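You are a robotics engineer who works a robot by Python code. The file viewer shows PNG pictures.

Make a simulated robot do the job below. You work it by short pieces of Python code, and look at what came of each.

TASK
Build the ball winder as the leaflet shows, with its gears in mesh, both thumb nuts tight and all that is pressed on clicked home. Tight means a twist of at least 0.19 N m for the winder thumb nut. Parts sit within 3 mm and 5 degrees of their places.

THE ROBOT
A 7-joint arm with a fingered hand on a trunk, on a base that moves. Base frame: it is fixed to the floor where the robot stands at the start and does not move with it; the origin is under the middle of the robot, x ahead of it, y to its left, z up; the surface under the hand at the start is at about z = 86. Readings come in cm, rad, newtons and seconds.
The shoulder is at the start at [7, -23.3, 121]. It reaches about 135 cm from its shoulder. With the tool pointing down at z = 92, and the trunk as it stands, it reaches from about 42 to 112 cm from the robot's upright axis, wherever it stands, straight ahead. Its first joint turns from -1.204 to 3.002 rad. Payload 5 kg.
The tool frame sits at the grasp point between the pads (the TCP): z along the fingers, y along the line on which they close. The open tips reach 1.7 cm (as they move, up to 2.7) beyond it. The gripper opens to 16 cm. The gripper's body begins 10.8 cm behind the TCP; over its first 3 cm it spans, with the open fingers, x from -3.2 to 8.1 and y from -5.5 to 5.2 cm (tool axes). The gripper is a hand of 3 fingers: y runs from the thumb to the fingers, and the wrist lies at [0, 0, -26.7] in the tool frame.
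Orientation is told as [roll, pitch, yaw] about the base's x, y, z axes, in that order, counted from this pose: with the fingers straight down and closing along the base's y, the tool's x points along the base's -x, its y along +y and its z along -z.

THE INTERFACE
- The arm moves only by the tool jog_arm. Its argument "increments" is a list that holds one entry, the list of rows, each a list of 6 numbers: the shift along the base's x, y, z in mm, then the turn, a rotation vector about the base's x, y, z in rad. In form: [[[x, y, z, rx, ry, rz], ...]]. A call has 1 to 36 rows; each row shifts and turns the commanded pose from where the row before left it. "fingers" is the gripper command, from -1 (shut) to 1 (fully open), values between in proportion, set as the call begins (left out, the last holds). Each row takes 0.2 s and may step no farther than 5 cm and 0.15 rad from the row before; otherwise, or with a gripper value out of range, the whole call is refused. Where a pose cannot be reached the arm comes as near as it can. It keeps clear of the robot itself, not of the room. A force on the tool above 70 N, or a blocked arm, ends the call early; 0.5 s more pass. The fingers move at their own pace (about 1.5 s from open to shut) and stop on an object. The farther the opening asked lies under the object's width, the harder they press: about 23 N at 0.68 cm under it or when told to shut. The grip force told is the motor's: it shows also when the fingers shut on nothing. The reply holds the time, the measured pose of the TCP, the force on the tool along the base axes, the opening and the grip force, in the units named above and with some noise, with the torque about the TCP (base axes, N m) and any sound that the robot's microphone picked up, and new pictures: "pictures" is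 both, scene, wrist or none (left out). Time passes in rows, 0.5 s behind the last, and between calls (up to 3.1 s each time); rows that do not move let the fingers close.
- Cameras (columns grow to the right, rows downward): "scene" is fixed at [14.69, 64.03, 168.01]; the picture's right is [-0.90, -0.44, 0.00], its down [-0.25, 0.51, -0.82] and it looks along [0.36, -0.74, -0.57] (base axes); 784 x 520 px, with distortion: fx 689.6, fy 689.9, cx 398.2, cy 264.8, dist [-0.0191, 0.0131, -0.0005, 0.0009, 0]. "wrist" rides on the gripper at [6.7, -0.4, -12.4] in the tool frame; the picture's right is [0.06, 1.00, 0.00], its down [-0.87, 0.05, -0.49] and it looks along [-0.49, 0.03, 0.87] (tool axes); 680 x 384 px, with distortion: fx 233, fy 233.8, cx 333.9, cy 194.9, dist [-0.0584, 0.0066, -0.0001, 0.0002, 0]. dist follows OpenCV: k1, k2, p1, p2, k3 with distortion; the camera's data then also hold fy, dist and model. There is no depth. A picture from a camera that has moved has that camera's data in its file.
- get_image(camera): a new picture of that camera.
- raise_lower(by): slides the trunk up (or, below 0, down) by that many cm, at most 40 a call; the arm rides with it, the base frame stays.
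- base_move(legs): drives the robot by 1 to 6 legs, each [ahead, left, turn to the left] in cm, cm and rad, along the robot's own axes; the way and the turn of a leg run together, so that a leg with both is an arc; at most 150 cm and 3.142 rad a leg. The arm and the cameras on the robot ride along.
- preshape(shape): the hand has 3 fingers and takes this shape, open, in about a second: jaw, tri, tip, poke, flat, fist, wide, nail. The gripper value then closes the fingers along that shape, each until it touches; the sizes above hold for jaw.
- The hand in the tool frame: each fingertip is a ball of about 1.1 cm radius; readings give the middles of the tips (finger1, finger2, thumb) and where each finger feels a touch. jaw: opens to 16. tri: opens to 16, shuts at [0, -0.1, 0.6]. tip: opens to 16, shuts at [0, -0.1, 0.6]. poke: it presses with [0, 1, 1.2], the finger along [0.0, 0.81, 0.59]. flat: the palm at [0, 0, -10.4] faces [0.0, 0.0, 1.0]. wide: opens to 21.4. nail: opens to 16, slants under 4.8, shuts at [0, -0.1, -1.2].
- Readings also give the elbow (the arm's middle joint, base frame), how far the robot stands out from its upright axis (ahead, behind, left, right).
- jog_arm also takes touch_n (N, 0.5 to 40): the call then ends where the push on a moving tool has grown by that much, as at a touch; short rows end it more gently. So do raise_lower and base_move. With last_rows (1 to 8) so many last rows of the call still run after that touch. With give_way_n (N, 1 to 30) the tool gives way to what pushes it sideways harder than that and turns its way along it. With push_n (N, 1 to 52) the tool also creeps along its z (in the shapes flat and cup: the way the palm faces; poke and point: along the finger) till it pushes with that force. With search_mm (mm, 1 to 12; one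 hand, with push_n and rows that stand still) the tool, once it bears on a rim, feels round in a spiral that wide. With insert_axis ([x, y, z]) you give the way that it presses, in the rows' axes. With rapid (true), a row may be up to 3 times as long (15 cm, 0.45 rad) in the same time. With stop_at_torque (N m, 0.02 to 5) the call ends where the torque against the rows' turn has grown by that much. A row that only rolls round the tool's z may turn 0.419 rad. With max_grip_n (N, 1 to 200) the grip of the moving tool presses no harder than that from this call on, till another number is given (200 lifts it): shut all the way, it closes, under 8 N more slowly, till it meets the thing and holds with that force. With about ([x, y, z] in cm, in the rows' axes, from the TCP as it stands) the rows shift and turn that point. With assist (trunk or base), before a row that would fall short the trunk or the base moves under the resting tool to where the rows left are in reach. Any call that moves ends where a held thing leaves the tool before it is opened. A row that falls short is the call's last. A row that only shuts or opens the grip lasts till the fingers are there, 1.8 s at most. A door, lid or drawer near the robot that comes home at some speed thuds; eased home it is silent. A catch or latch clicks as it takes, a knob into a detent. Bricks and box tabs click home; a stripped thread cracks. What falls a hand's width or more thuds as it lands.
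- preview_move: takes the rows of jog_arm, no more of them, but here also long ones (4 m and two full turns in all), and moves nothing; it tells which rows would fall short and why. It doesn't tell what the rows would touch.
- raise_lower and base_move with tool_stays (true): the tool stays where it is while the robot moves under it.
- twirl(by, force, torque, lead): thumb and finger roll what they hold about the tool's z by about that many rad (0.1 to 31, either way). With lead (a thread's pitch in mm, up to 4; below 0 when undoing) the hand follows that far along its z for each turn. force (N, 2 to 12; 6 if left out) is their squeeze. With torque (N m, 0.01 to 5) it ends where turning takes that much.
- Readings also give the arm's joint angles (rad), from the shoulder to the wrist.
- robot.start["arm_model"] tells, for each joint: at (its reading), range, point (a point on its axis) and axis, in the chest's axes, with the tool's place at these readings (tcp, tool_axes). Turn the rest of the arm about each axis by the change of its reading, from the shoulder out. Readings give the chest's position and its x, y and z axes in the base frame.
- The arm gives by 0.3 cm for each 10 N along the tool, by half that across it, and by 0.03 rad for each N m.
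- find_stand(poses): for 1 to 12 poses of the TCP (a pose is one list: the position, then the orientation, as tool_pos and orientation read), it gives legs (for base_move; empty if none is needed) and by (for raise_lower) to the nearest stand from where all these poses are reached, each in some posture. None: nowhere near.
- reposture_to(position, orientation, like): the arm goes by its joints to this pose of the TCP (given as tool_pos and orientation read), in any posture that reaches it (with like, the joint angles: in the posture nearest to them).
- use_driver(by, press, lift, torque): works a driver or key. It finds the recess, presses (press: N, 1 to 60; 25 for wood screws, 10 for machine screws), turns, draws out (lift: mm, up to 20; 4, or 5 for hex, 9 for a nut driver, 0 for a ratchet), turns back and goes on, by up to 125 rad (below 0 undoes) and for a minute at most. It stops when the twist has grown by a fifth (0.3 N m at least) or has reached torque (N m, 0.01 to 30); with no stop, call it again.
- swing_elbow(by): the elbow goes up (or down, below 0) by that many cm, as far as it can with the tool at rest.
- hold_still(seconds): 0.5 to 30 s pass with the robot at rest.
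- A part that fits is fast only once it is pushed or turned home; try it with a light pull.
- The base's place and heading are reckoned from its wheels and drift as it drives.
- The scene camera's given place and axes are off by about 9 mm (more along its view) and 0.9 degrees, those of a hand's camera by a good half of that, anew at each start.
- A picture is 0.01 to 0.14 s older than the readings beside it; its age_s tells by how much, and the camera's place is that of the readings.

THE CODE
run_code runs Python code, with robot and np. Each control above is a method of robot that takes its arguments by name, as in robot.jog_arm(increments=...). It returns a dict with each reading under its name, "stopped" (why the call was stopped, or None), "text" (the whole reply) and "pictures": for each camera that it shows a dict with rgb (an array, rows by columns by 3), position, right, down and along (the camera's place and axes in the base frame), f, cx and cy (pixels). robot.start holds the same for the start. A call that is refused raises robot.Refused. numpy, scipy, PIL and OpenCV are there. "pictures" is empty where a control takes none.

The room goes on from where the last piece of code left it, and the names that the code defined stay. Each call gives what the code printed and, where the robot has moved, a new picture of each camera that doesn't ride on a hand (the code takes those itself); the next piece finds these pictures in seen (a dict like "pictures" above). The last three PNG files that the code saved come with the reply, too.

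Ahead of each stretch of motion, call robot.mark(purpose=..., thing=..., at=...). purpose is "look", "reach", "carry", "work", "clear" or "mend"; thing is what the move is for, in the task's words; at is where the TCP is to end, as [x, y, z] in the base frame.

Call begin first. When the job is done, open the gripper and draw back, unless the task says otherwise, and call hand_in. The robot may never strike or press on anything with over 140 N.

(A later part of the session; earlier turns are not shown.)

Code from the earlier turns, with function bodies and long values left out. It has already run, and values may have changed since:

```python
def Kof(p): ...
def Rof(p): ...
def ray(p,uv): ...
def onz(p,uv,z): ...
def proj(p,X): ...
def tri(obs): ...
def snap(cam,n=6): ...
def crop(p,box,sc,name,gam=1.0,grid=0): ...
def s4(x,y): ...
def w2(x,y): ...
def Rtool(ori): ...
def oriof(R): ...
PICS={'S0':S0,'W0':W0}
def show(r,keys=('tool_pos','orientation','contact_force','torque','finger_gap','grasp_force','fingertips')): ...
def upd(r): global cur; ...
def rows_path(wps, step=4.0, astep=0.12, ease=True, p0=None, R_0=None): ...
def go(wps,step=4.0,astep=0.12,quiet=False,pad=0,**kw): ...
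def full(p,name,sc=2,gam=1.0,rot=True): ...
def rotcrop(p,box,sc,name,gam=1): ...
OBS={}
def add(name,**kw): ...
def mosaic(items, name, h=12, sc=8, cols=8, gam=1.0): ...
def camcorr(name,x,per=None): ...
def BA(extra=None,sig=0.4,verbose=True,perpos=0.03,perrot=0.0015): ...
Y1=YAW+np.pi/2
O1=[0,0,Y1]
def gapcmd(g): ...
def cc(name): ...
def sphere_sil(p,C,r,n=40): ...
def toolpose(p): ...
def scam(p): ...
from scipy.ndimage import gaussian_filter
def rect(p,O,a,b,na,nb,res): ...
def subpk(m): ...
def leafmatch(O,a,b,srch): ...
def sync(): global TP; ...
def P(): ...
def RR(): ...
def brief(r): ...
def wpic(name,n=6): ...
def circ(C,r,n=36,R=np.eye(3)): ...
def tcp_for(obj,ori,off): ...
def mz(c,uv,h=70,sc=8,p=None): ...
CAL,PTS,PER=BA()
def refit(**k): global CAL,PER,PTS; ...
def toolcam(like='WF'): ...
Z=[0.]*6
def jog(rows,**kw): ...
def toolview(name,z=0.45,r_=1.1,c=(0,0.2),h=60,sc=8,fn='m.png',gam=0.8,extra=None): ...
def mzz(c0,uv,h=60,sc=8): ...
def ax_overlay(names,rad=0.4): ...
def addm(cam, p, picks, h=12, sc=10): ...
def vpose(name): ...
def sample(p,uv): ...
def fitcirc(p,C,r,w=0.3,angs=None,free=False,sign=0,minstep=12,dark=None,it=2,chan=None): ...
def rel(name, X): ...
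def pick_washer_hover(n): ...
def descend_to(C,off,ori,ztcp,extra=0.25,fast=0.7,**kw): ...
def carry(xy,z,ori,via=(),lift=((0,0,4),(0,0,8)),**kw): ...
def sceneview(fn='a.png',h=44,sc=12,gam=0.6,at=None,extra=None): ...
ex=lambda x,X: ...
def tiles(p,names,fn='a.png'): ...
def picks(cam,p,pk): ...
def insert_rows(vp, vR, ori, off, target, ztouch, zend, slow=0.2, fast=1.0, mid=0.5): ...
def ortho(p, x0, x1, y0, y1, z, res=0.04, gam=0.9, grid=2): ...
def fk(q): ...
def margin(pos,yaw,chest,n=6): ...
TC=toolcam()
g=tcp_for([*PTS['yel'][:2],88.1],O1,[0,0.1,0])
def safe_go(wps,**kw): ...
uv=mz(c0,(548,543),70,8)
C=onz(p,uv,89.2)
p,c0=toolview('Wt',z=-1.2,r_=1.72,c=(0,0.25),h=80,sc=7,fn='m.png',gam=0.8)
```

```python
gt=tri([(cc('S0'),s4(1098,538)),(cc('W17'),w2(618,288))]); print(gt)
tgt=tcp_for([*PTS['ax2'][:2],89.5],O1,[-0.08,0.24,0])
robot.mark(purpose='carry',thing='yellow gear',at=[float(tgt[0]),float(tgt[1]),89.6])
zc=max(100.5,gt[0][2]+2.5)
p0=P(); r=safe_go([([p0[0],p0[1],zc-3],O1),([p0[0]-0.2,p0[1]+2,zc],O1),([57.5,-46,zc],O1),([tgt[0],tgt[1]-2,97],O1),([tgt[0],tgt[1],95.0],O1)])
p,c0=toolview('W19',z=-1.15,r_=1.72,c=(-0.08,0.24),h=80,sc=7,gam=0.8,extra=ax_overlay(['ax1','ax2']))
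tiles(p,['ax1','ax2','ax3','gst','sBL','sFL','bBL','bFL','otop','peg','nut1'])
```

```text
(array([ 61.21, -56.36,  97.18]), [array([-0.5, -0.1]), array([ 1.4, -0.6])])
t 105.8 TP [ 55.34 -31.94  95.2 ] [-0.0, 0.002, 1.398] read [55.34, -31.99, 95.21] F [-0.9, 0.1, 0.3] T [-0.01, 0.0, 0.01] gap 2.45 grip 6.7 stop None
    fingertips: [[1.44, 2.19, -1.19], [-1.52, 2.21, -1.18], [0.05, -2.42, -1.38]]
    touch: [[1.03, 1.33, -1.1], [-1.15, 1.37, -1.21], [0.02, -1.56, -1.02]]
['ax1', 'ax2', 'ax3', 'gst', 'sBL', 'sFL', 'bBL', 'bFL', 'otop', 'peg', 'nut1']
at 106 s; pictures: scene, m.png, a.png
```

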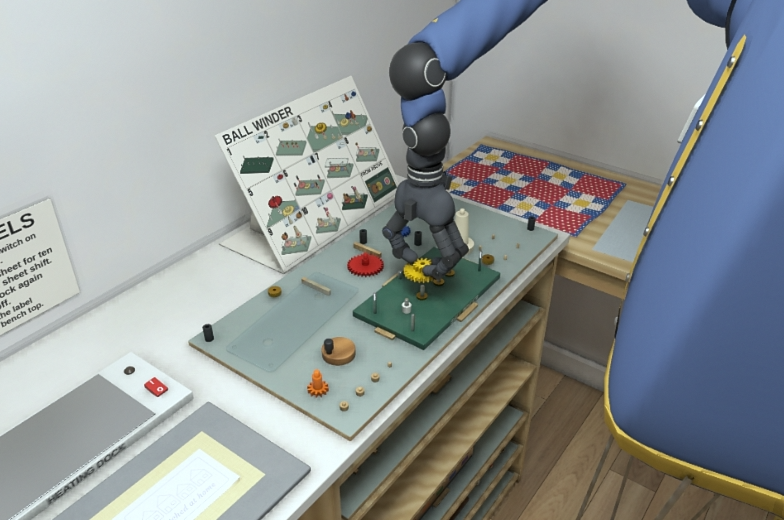

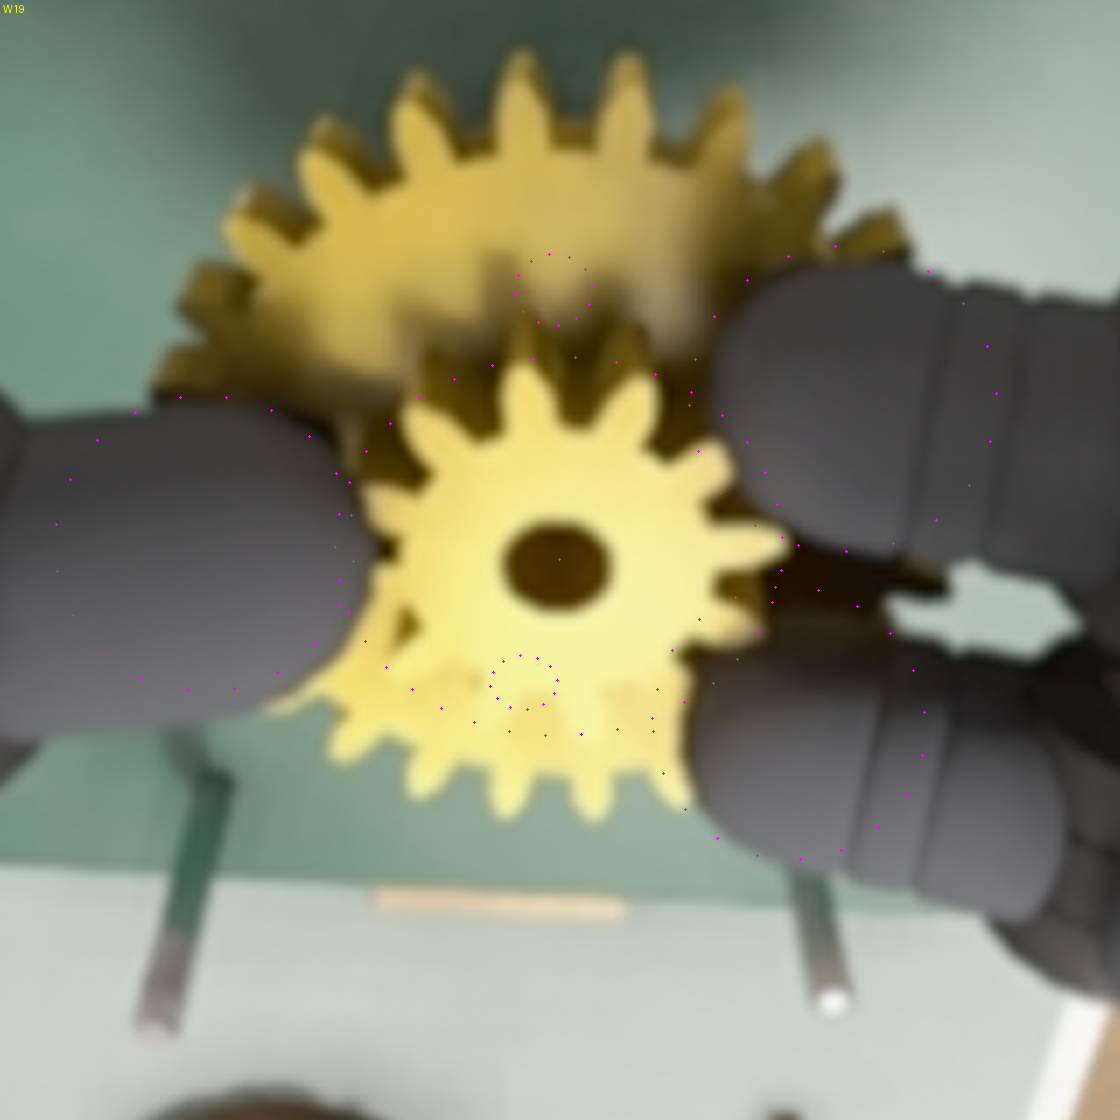

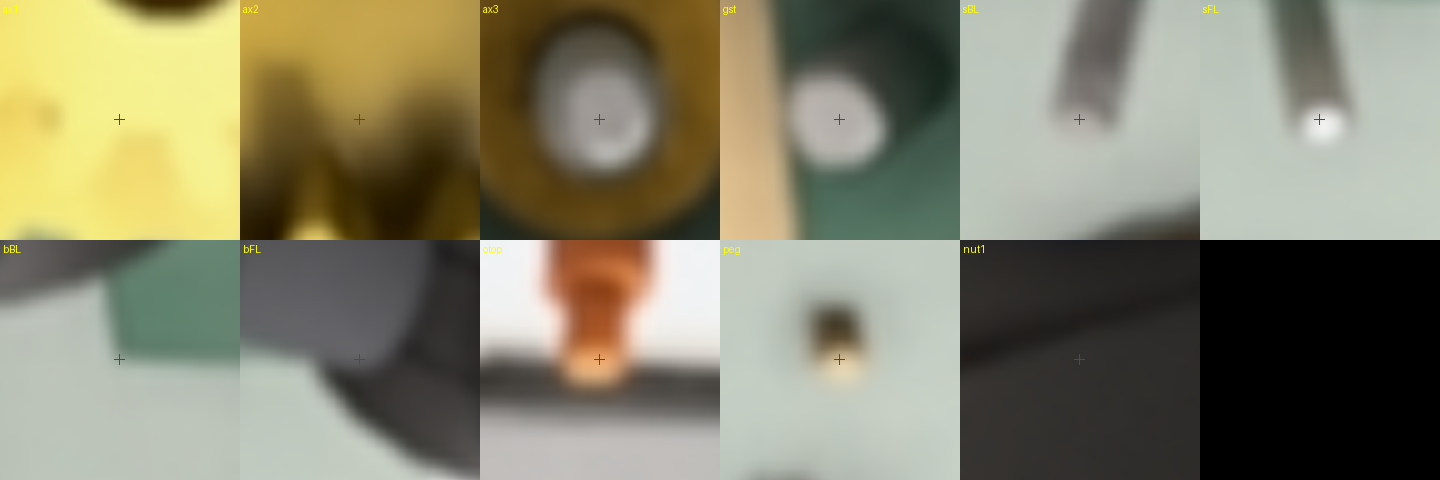

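```python
uvw=mz(c0,(557,566),80,7)
vp,vR=picks('W19',p,{'ax3':(8,-2),'gst':(-2,2),'sBL':(1,3),'sFL':(2,4),'bBL':(-3,-1),'otop':(-5,8),'peg':(1,5)})
off=onz(TC,uvw,-1.2); print(off,vp,oriof(vR).round(4).tolist())
r=jog(insert_rows(vp,vR,O1,[off[0],off[1]+0.04,0.75],PTS['ax2']+[0,0.02,0],PTS['ax2'][2]+0.75,89.2,mid=0.35),touch_n=4.0)
p,c0=toolview('Wt',z=-1.15,r_=1.72,c=(-0.08,0.24),h=80,sc=7,gam=0.8,extra=ax_overlay(['ax1','ax2']))
```

```text
W19 res {'ax3': [-0.2, 0.0], 'gst': [0.2, -0.2], 'sBL': [-0.2, 0.0], 'sFL': [-0.0, 0.0], 'bBL': [0.1, 0.2], 'otop': [0.2, -0.1], 'peg': [-0.1, -0.0]}
[-0.11  0.22 -1.2 ] [ 55.36 -31.93  95.15] [-0.0006, 0.0026, 1.3996]
shift [-0.01 -0.08 -3.11]
t 109.8 TP [ 55.18 -32.07  89.86] [0.001, 0.002, 1.39] read [55.04, -32.02, 89.81] F [1.7, -1.6, 1.7] T [0.01, 0.01, 0.0] gap 2.45 grip 6.9 stop stopped in row 15: the force on the tool changed by as much as was asked; the commanded pose now lies on the row's line, as far along as the tool got
    fingertips: [[1.51, 2.09, -1.27], [-1.48, 2.26, -1.34], [0.05, -2.42, -1.38]]
    touch: [[1.06, 1.39, -1.09], [-1.15, 1.42, -1.06], [-0.02, -1.61, -1.1]]
    stopped in row 15: the force on the tool changed by as much as was asked; the commanded pose now lies on the row's line, as far along as the tool got
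at 110 s; pictures: scene, m.png
```

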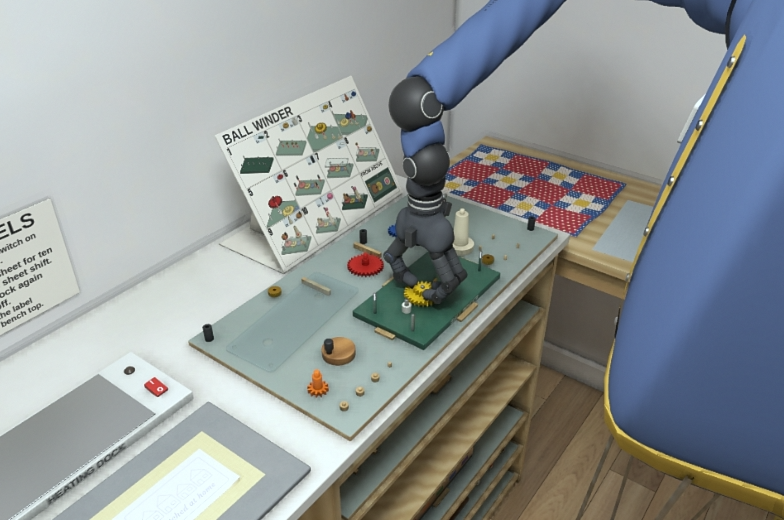

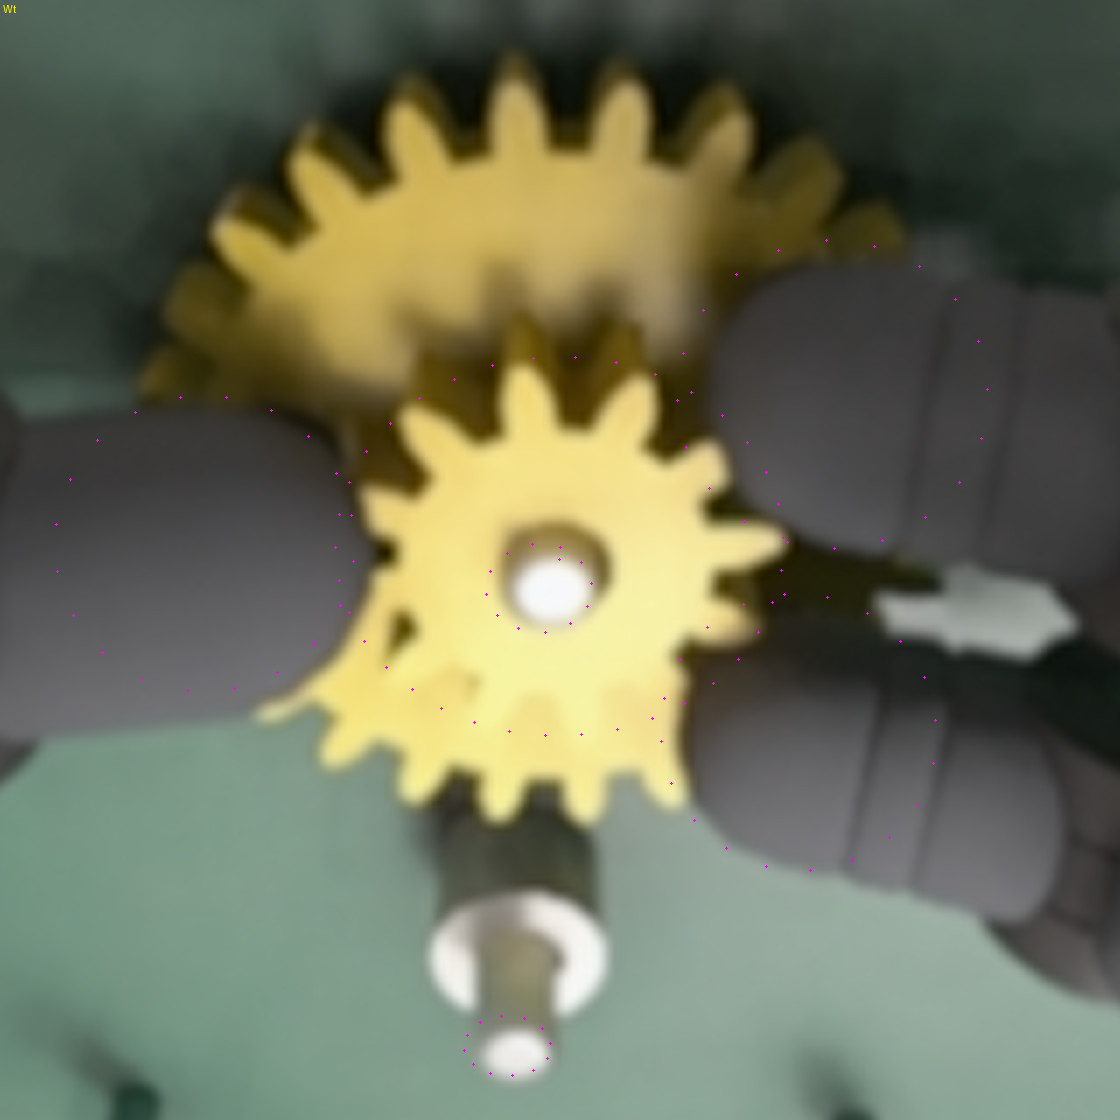

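```python
r=jog([[0.5,-0.4,-1.5,0,0,0],[0,0,-1.5,0,0,0],[0,0,-1.5,0,0,0],Z],touch_n=2.5)
robot.mark(purpose='clear',thing='yellow gear',at=[55.2,-32,95])
r=jog([[0,0,0.5,0,0,0],Z],fingers=gapcmd(3.7),max_grip_n=200)
p,c0=toolview('W20',z=-1.15,r_=1.72,c=(-0.08,0.24),h=80,sc=7,gam=0.8,extra=ax_overlay(['ax1','ax2']))
```

```text
t 110.8 TP [ 55.32 -32.08  89.75] [0.002, 0.001, 1.391] read [55.09, -32.06, 89.83] F [-0.9, 1.2, 0.6] T [0.01, -0.01, -0.01] gap 2.44 grip 6.9 stop stopped in row 3: the force on the tool changed by as much as was asked; the commanded pose now lies on the row's line, as far along as the tool got
    fingertips: [[1.51, 2.09, -1.27], [-1.48, 2.26, -1.34], [0.05, -2.42, -1.38]]
    touch: [[1.0, 1.52, -0.8], [-1.17, 1.49, -1.08], [-0.03, -1.51, -1.01]]
    stopped in row 3: the force on the tool changed by as much as was asked; the commanded pose now lies on the row's line, as far along as the tool got
t 112.2 TP [ 55.33 -32.08  89.72] [0.002, 0.001, 1.391] read [55.12, -32.26, 89.79] F [0.4, 0.2, 0.0] T [0.05, 0.01, -0.03] gap 3.59 grip 0.0 stop None
    fingertips: [[1.5, 2.87, -1.19], [-1.58, 2.93, -1.14], [-0.02, -3.02, -1.26]]
at 112 s; pictures: scene, m.png
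```

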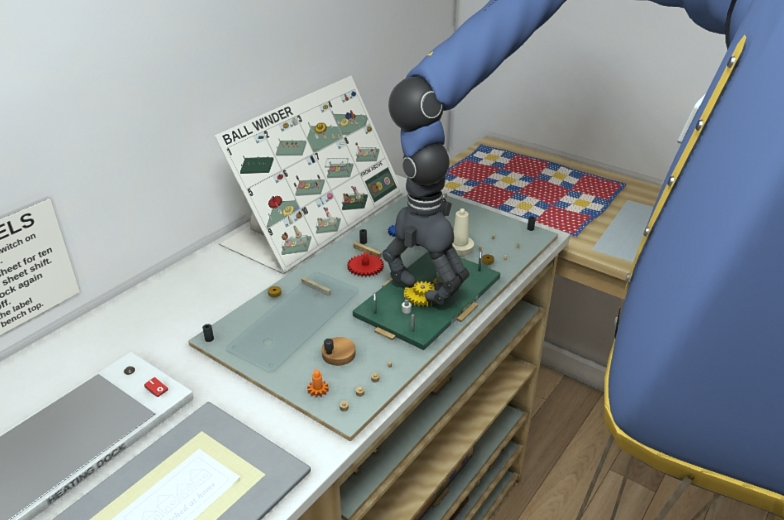

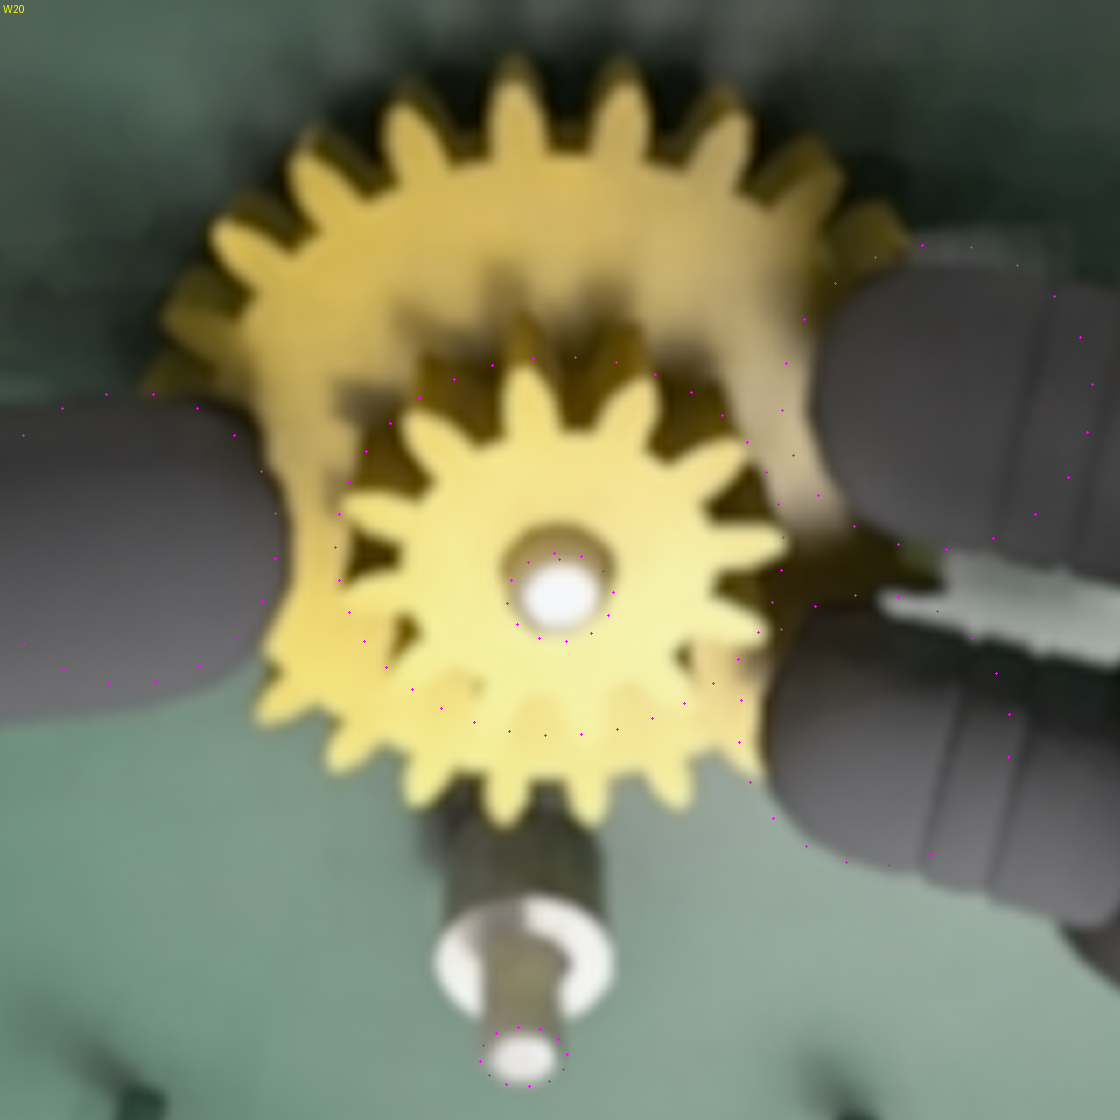

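```python
OBS['ax2']['W20']=mz(c0,(559,595),80,7); OBS['ax1']['W20']=mz(c0,(522,1057),80,7); del OBS['yel']; refit(verbose=False); TC=toolcam()
def teeth(p,C,r,chan,sectors=((0,360),),Ns=range(8,36),R=np.eye(3)):
    a=np.concatenate([np.radians(np.arange(s,e,0.5)) for s,e in sectors]); v=0
    for dr in (-0.06,0,0.06):
        X=np.array(C)+(r+dr)*(np.outer(np.cos(a),R[:,0])+np.outer(np.sin(a),R[:,1])); c=sample(p,proj(p,X)); v=v+c@np.array(chan,float)
    v=v-gaussian_filter(v,40,mode='nearest'); out=[]
    for N in Ns:
        z=(v*np.exp(1j*N*a)).mean(); out.append((abs(z),N,np.degrees(np.angle(z))/N))
    return [(round(float(m),1),N,round(float(ph),2)) for m,N,ph in sorted(out,reverse=True)[:3]]
p=cc('W20'); Cy=np.array([*PTS['ax2'][:2],89.8])
YC=[1,0.3,-1.3]
print('yellow big',teeth(p,Cy,3.22,YC,((-150,-50),(45,115))),teeth(p,Cy,3.22,YC,((-150,-50),),[26]),teeth(p,Cy,3.22,YC,((45,115),),[26]))
print('pinion',teeth(p,Cy+[0,0,1.1],1.48,[1,1,1],((-190,-10),)))
for nm in ('WB','W17'): print('blue',teeth(cc(nm),[*PTS['blue'][:2],88.0],2.22,[-1,0,1]))
for nm in ('WB','WC','WA'):
    print('red',onz(cc(nm),w2(*{'WB':(874,307),'WC':(578,471),'WA':(446,320)}[nm]),88.0),teeth(cc(nm),onz(cc(nm),w2(*{'WB':(874,307),'WC':(578,471),'WA':(446,320)}[nm]),88.0),3.45,[1,-1,0]))
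O4=[0,0,0.0]
g=tcp_for([*PTS['blue'][:2],87.2],O4,[0,0.2,0])
robot.mark(purpose='reach',thing='blue gear',at=[float(x) for x in g])
p0=P(); r=safe_go([(p0+[0,0,3],O1),(p0+[1.5,-1,7],O1),([66,-42,99.5],[0,0,0.6]),(g+[0,1,11],O4),(g+[0,0,4.5],O4)],fingers=gapcmd(5.1))
p=wpic('W21',10); PICS['Wh']=PICS['W21']
mosaic([(p,proj(p,PTS['blue'])[0],'blue',np.vstack([proj(p,circ(PTS['blue'],0.8)),proj(p,circ([*PTS['blue'][:2],88.0],2.5))]))],'m.png',h=70,sc=8,gam=0.7)
```

```text
yellow big [(80.3, 26, 5.9), (58.6, 28, -1.37), (56.1, 24, -0.8)] [(76.2, 26, 5.99)] [(86.3, 26, 5.86)]
pinion [(380.0, 12, 2.16), (299.5, 11, 11.79), (192.4, 13, -5.96)]
blue [(10.0, 18, -2.28), (2.0, 17, 9.63), (2.0, 13, 10.02)]
blue [(13.7, 18, -2.01), (10.8, 17, 5.79), (8.7, 19, 0.39)]
red [ 69.94 -37.83  88.  ] [(6.0, 26, 2.94), (4.0, 25, -5.21), (3.9, 28, -3.61)]
red [ 69.93 -37.62  88.  ] [(3.1, 25, -1.65), (2.5, 26, 4.39), (2.1, 30, 1.13)]
red [ 69.96 -37.55  88.  ] [(3.0, 26, 4.87), (2.1, 25, -0.03), (2.0, 27, -4.5)]
t 116.1 TP [ 69.9  -53.09  91.83] [-0.007, 0.001, 0.007] read [69.7, -53.12, 91.88] F [0.0, -0.1, 0.0] T [-0.01, 0.03, 0.0] gap 4.99 grip 0.1 stop None
    fingertips: [[1.54, 3.63, -1.03], [-1.48, 3.58, -1.08], [-0.02, -3.7, -1.07]]
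at 116 s; pictures: scene, m.png
```

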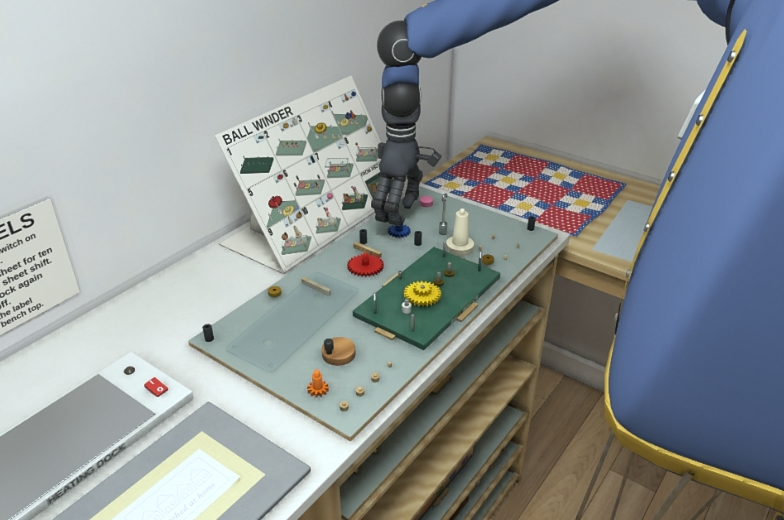

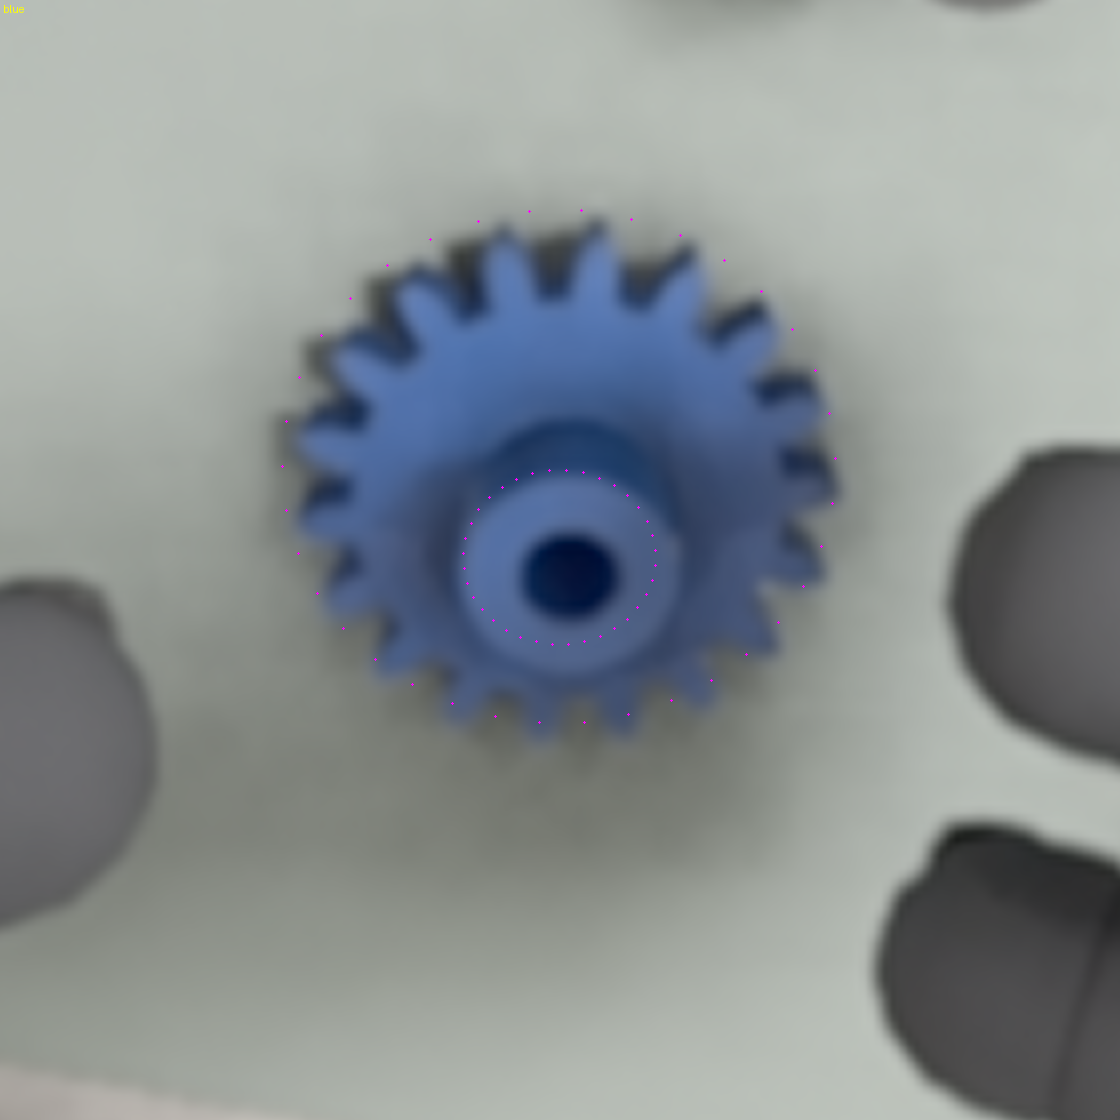

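```python
c0=proj(p,PTS['blue'])[0]; uv=mz(c0,(570,577),70,8)
C=onz(p,uv,89.45); print(C)
r=descend_to(C,(0,0.25),O4,87.2,extra=0.35,fast=1.0,touch_n=2.0)
p,c0=toolview('Wt',z=-0.8,r_=2.47,c=(0,0.25),h=80,sc=7,fn='m.png',gam=0.7)
```

```text
[ 70.15 -52.71  89.45]
t 118.8 TP [ 70.13 -53.16  87.52] [0.008, -0.001, -0.008] read [69.94, -53.17, 87.34] F [0.1, 0.7, -0.3] T [0.01, 0.01, -0.02] gap 4.99 grip 0.1 stop stopped in row 8: the force on the tool changed by as much as was asked; the commanded pose now lies on the row's line, as far along as the tool got
    fingertips: [[1.54, 3.63, -1.03], [-1.48, 3.58, -1.08], [-0.02, -3.7, -1.07]]
    stopped in row 8: the force on the tool changed by as much as was asked; the commanded pose now lies on the row's line, as far along as the tool got
at 119 s; pictures: scene, m.png
```

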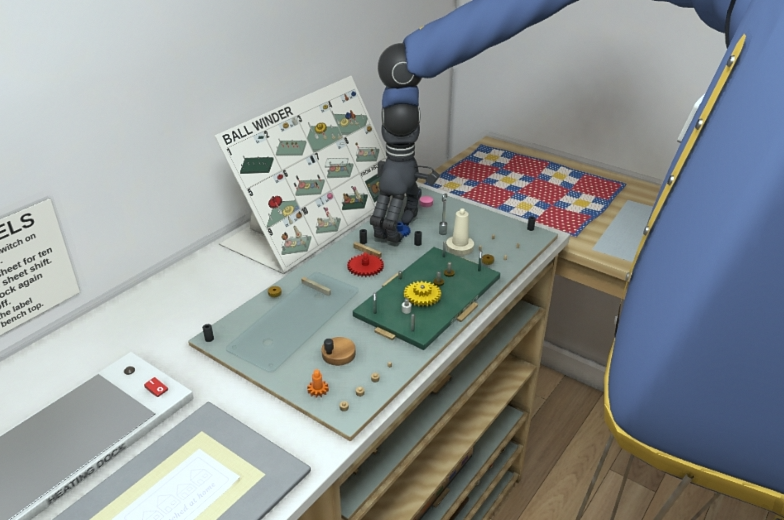

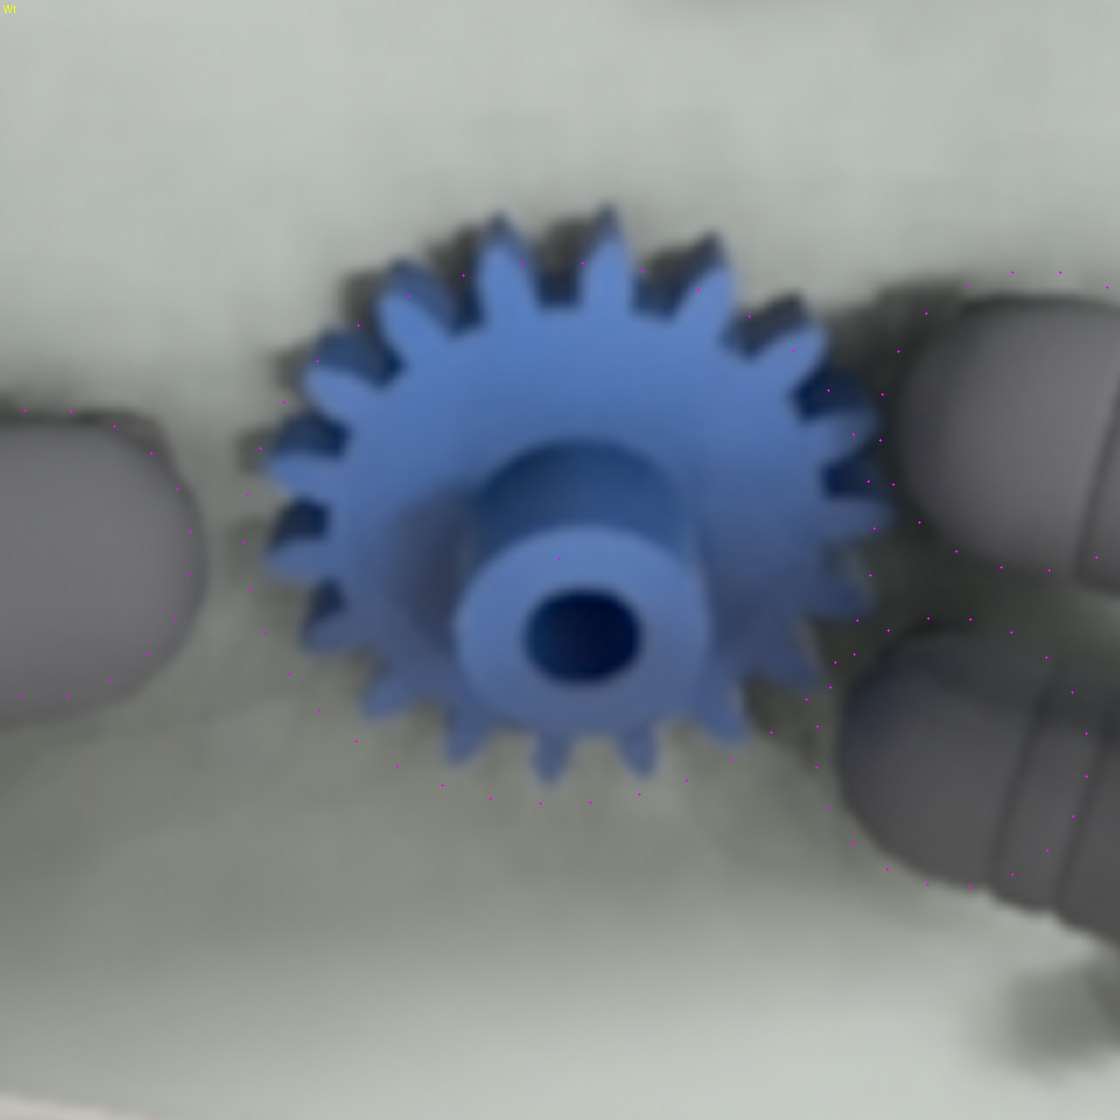

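```python
print(onz(TC,mz(c0,(583,637),80,7),-1.95))
r=jog([[-1.0,1.6,0,0,0,0],[0,0,-1.2,0,0,0],Z,Z],fingers=-1,max_grip_n=7)
p,c0=toolview('Wt',z=-0.7,r_=2.47,c=(0,0.25),h=80,sc=7,fn='a.png',gam=0.7)
r=jog([[0,0,4,0,0,0],[0,0,8,0,0,0]])
p,c0=toolview('Wt2',z=-0.7,r_=2.47,c=(0,0.25),h=80,sc=7,fn='m.png',gam=0.7)
```

```text
[ 0.06  0.4  -1.95]
t 119.8 TP [ 70.08 -52.88  87.44] [0.008, -0.002, -0.007] read [69.91, -52.95, 87.39] F [-0.4, -2.0, 2.9] T [0.03, 0.02, 0.0] gap 3.86 grip 5.5 stop None
    mean force: [0.25, -0.61, 2.15]
    fingertips: [[1.48, 3.0, -1.2], [-1.56, 3.0, -1.16], [0.03, -3.08, -1.27]]
    touch: [[1.17, 2.27, -0.55], [-1.12, 2.27, -0.6], [-0.02, -2.21, -0.49]]
t 120.7 TP [ 69.94 -52.92  88.45] [0.008, -0.004, -0.007] read [69.98, -52.85, 88.44] F [0.8, -0.2, -0.3] T [0.0, -0.03, 0.03] gap 3.76 grip 7.1 stop None
    fingertips: [[1.48, 3.0, -1.2], [-1.57, 3.03, -1.05], [0.02, -2.96, -1.32]]
    touch: [[1.17, 2.34, -0.21], [-1.14, 2.38, -0.14], [-0.02, -2.19, -0.29]]
at 121 s; pictures: scene, a.png, m.png
```

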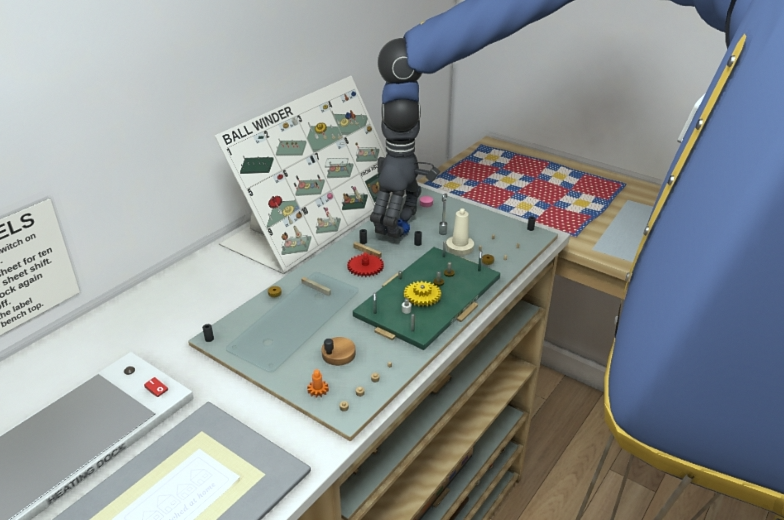

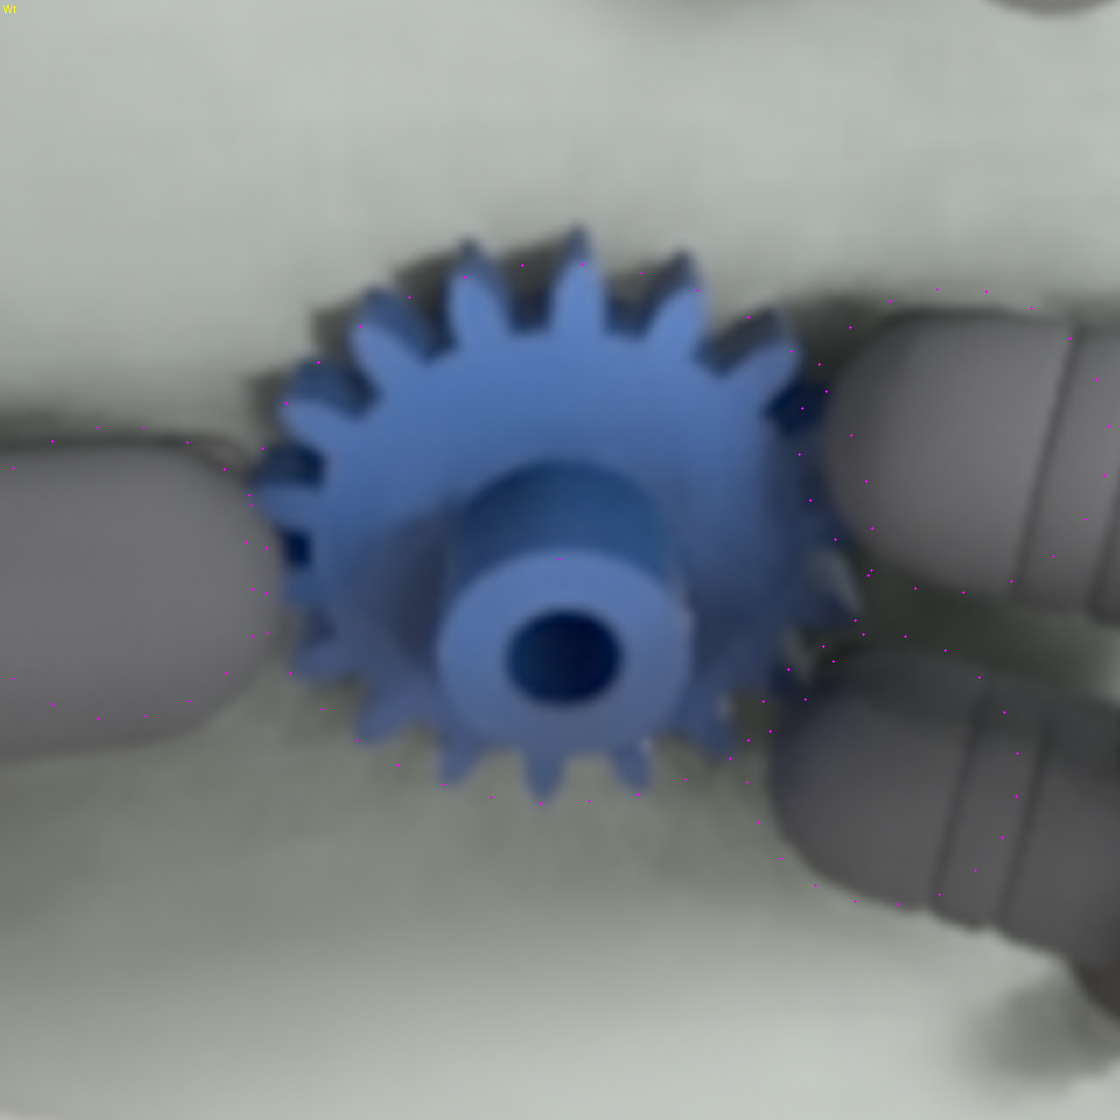

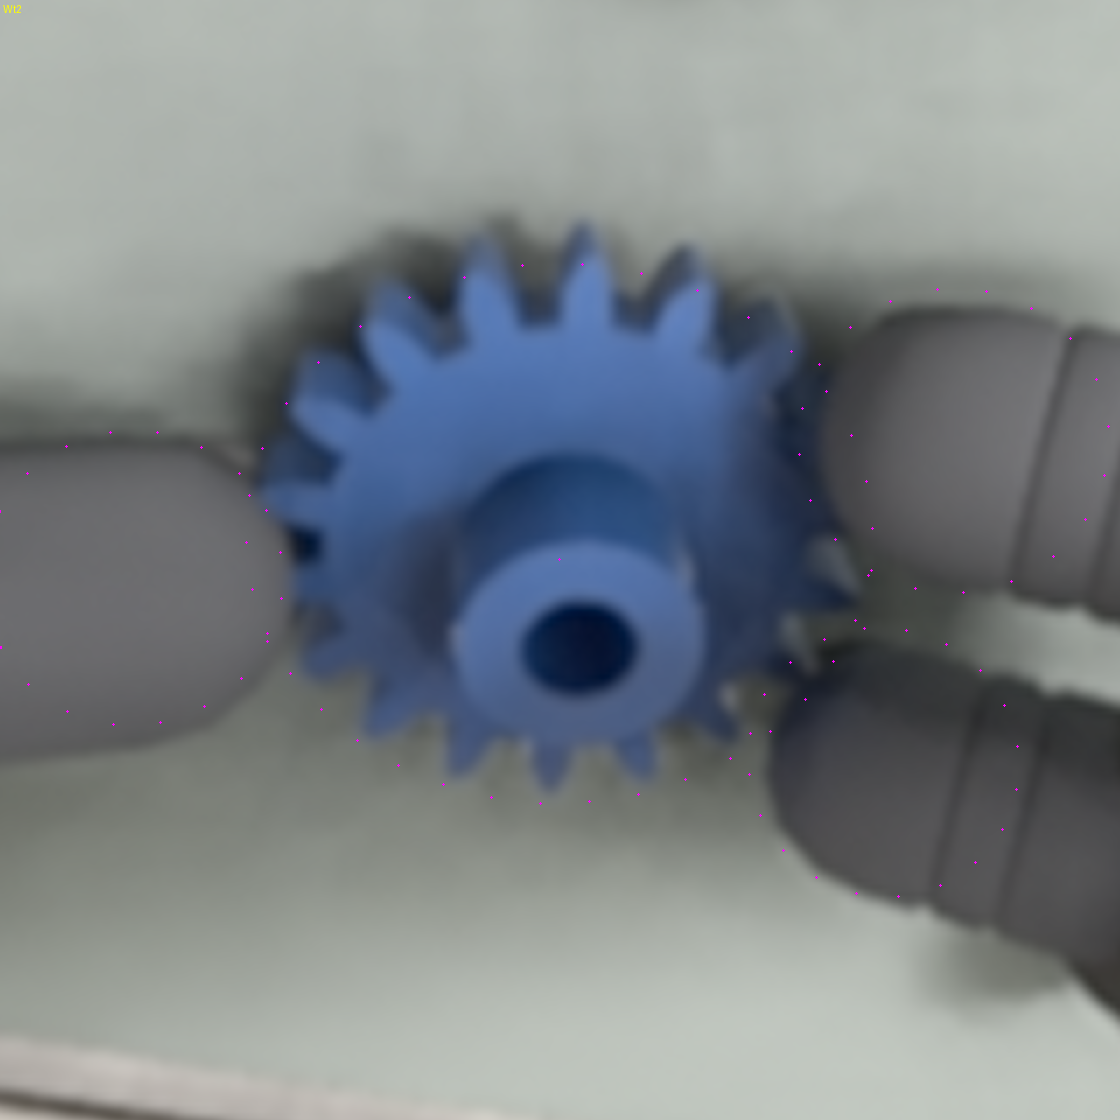

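```python
def held_phase(p,top,zface,r,chan,N,sectors):
    q=dict(TC); q['rgb']=p['rgb']
    # angles counted in the tool's x-y plane
    return teeth(q,[top[0],top[1],zface],r,chan,sectors,[N])[0]
top=onz(TC,mz(c0,(579,647),80,7),-1.85); print(top)
ph=[held_phase(p,top-[0,0.045,0],-0.5,2.22,[-1,0,1],18,s_) for s_ in (((-50,50),),((135,225),),((-50,50),(135,225)))]; print(ph)
def line_angle(a,b): d=PTS[b]-PTS[a]; return np.degrees(np.arctan2(d[1],d[0]))
def mesh_phase(phA,NA,a,b,NB):
    th=line_angle(a,b); pa=360/NA; d=(phA-th+pa/2)%pa-pa/2
    return (th+180-d*NA/NB+180/NB)%(360/NB)
need=mesh_phase(5.9,26,'ax2','ax3',18); print('need',need)
def yaw_for(need,ph_tool,N,near):
    # world angle of a tooth = yaw+180-tool angle
    y=need-180+ph_tool; pt=360/N; return np.radians(np.degrees(near)+((y-np.degrees(near))+pt/2)%pt-pt/2)
yb=yaw_for(need,ph[2][2],18,Y1-0.03); print(yb,np.degrees(yb))
print('check world phase now',teeth(p,p['tp']+p['Rt']@np.array([top[0],top[1]-.045,-0.5]),2.22,[-1,0,1],((130,230),(-45,45)),[18]),(np.degrees(p['ori'][2])+180-ph[2][2])%20)
OB=[0,0,yb]; tgt=tcp_for([*PTS['ax3'][:2],89.5],OB,[top[0],top[1]-0.06,0])
robot.mark(purpose='carry',thing='blue gear',at=[float(tgt[0]),float(tgt[1]),89.3])
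p0=P(); r=safe_go([(p0+[0,0,4],O4),(p0+[-1,3,7.5],[0,0,0.1]),([62,-41,96],[0,0,0.6]),([tgt[0],tgt[1],95.2],OB)])
p,c0=toolview('W22',z=-0.5,r_=2.47,c=top[:2],h=80,sc=7,gam=0.7,extra=ax_overlay(['ax3','ax2']))
tiles(p,['ax1','ax2','ax4','gst','sBL','sFL','sFR','bBL','bFL','otop'])
```

```text
[-0.04  0.38 -1.85]
[(50.7, 18, -0.48), (31.0, 18, 0.1), (40.5, 18, -0.26)]
need 16.213028782951923
1.325630429124533 75.95302878295195
check world phase now [(40.4, 18, -0.11)] 19.86957122770039
t 123.8 TP [ 54.58 -37.38  95.14] [-0.004, 0.003, 1.326] read [54.46, -37.44, 95.11] F [-0.4, 0.4, -0.3] T [0.01, 0.0, 0.03] gap 3.76 grip 6.9 stop None
    fingertips: [[1.48, 3.0, -1.2], [-1.57, 3.03, -1.05], [0.02, -2.96, -1.32]]
    touch: [[1.13, 2.35, -0.21], [-1.15, 2.42, -0.09], [-0.02, -2.21, -0.21]]
['ax1', 'ax2', 'ax4', 'gst', 'sBL', 'sFL', 'sFR', 'bBL', 'bFL']
at 124 s; pictures: scene, m.png, a.png
```

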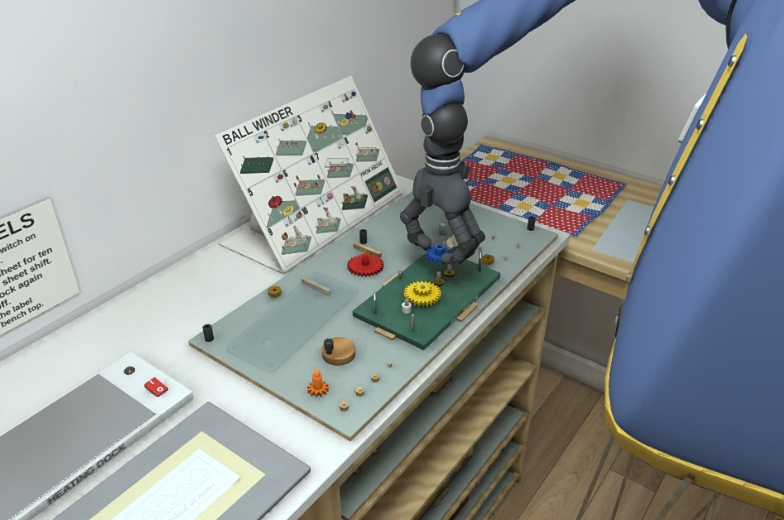

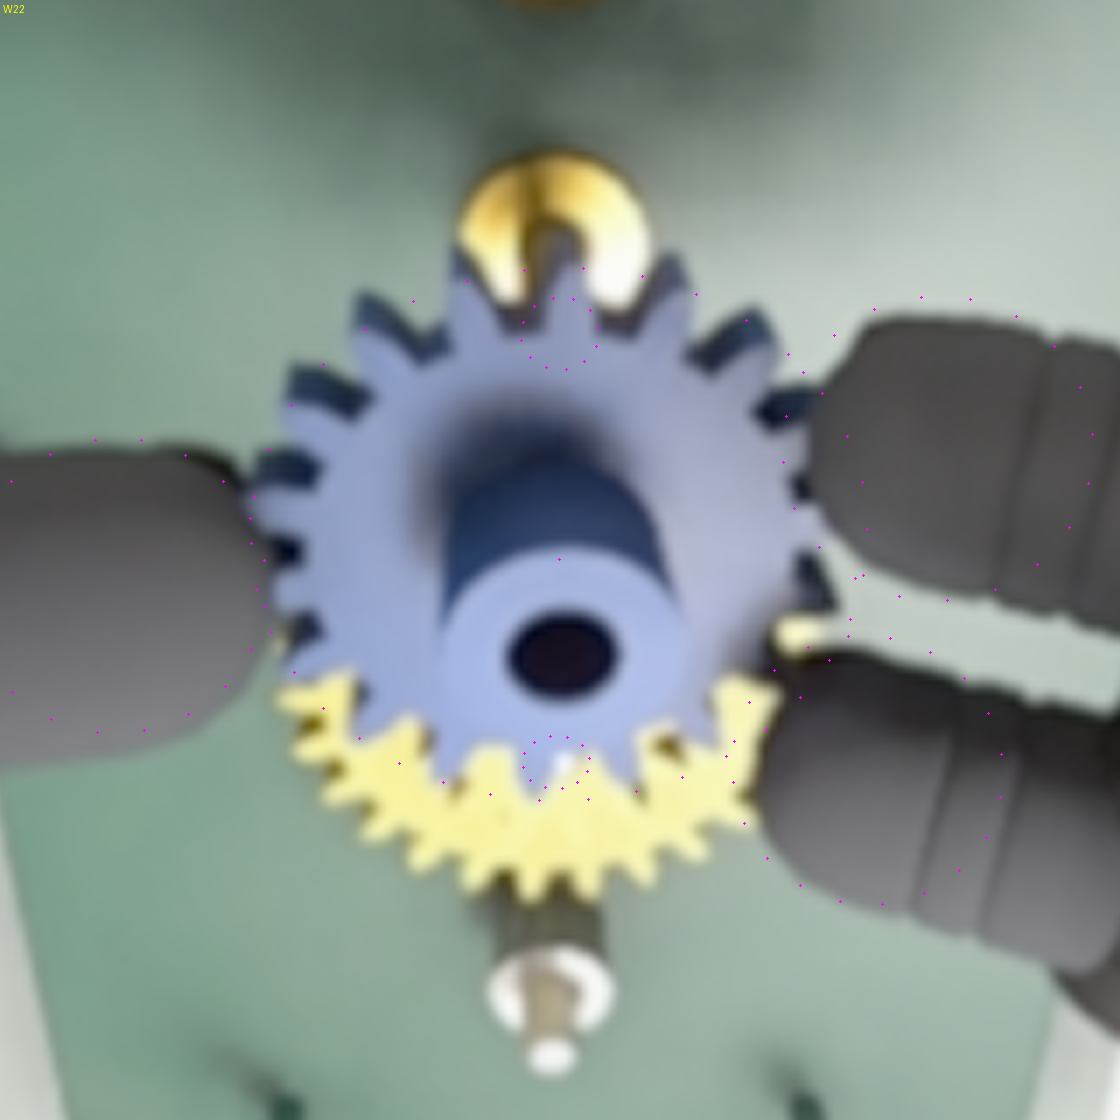

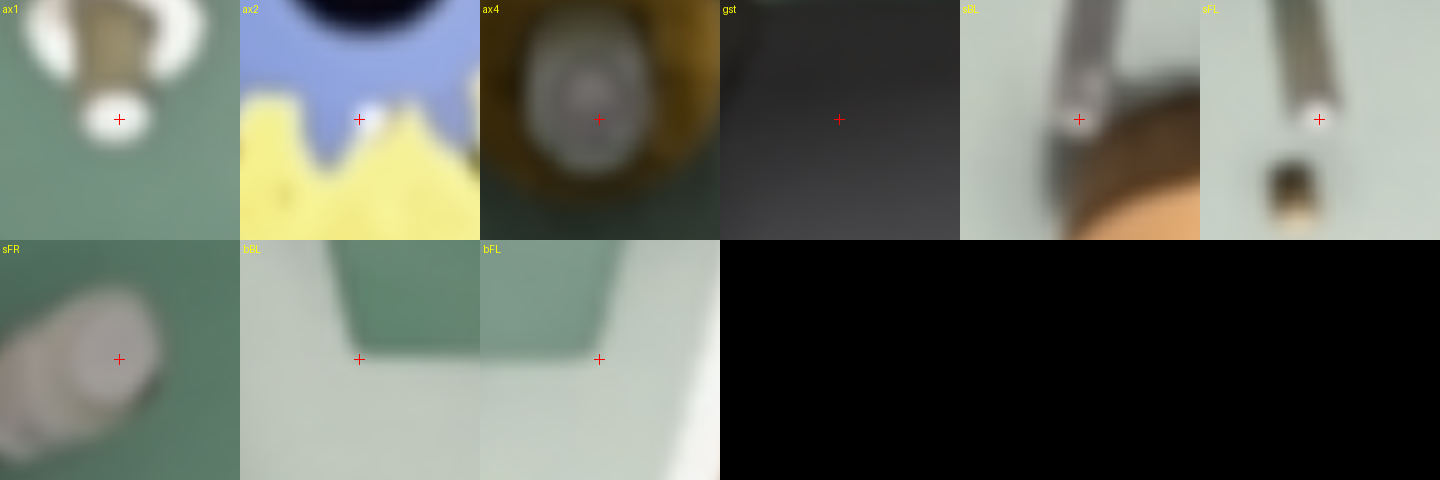

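```python
top=onz(TC,mz(c0,(563,655),80,7),-1.85)
vp,vR=picks('W22',p,{'ax1':(-3,-1),'ax4':(-10,3),'sFR':(-5,-13),'sBL':(-2,-2),'sFL':(-2,-2),'bBL':(-6,-4),'bFL':(-5,2)})
print(top,vp,oriof(vR).round(4).tolist())
p=cc('W22'); print('yellow now',teeth(p,Cy,3.22,[1,0.3,-1.3],((35,125),),[26]), held_phase(p,top-[0,0.045,0],-0.5,2.22,[-1,0,0.6],18,((135,225),)))
r=jog(insert_rows(vp,vR,OB,[top[0],top[1]-0.07,0.37],PTS['ax3']+[0,0.0,0],PTS['ax3'][2]+0.37,89.1,mid=0.3),touch_n=4.0)
p,c0=toolview('Wt',z=-0.5,r_=2.47,c=top[:2],h=80,sc=7,gam=0.7,extra=ax_overlay(['ax3','ax2']))
```

```text
W22 res {'ax1': [-0.1, -0.0], 'ax4': [0.2, -0.5], 'sFR': [-0.0, 0.2], 'sBL': [-0.2, 0.1], 'sFL': [-0.1, 0.1], 'bBL': [0.2, 0.2], 'bFL': [0.2, -0.3]}
[-0.04  0.38 -1.85] [ 54.55 -37.35  95.11] [-0.0042, 0.0022, 1.3255]
yellow now [(47.6, 26, 5.71)] (86.5, 18, 0.43)
shift [-0.12 -0.12 -3.4 ]
t 128.2 TP [ 54.52 -37.51  89.32] [-0.005, 0.001, 1.323] read [54.24, -37.57, 89.34] F [0.0, 0.3, 0.2] T [0.01, -0.02, 0.01] gap 3.78 grip 6.9 stop stopped in row 16: the force on the tool changed by as much as was asked; the commanded pose now lies on the row's line, as far along as the tool got
    fingertips: [[1.48, 3.0, -1.2], [-1.57, 3.03, -1.05], [0.02, -2.96, -1.32]]
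    touch: [[1.2, 2.45, -0.21], [-1.16, 2.39, -0.23], [0.0, -2.26, -0.39]]
    stopped in row 16: the force on the tool changed by as much as was asked; the commanded pose now lies on the row's line, as far along as the tool got
at 128 s; pictures: scene, m.png
```

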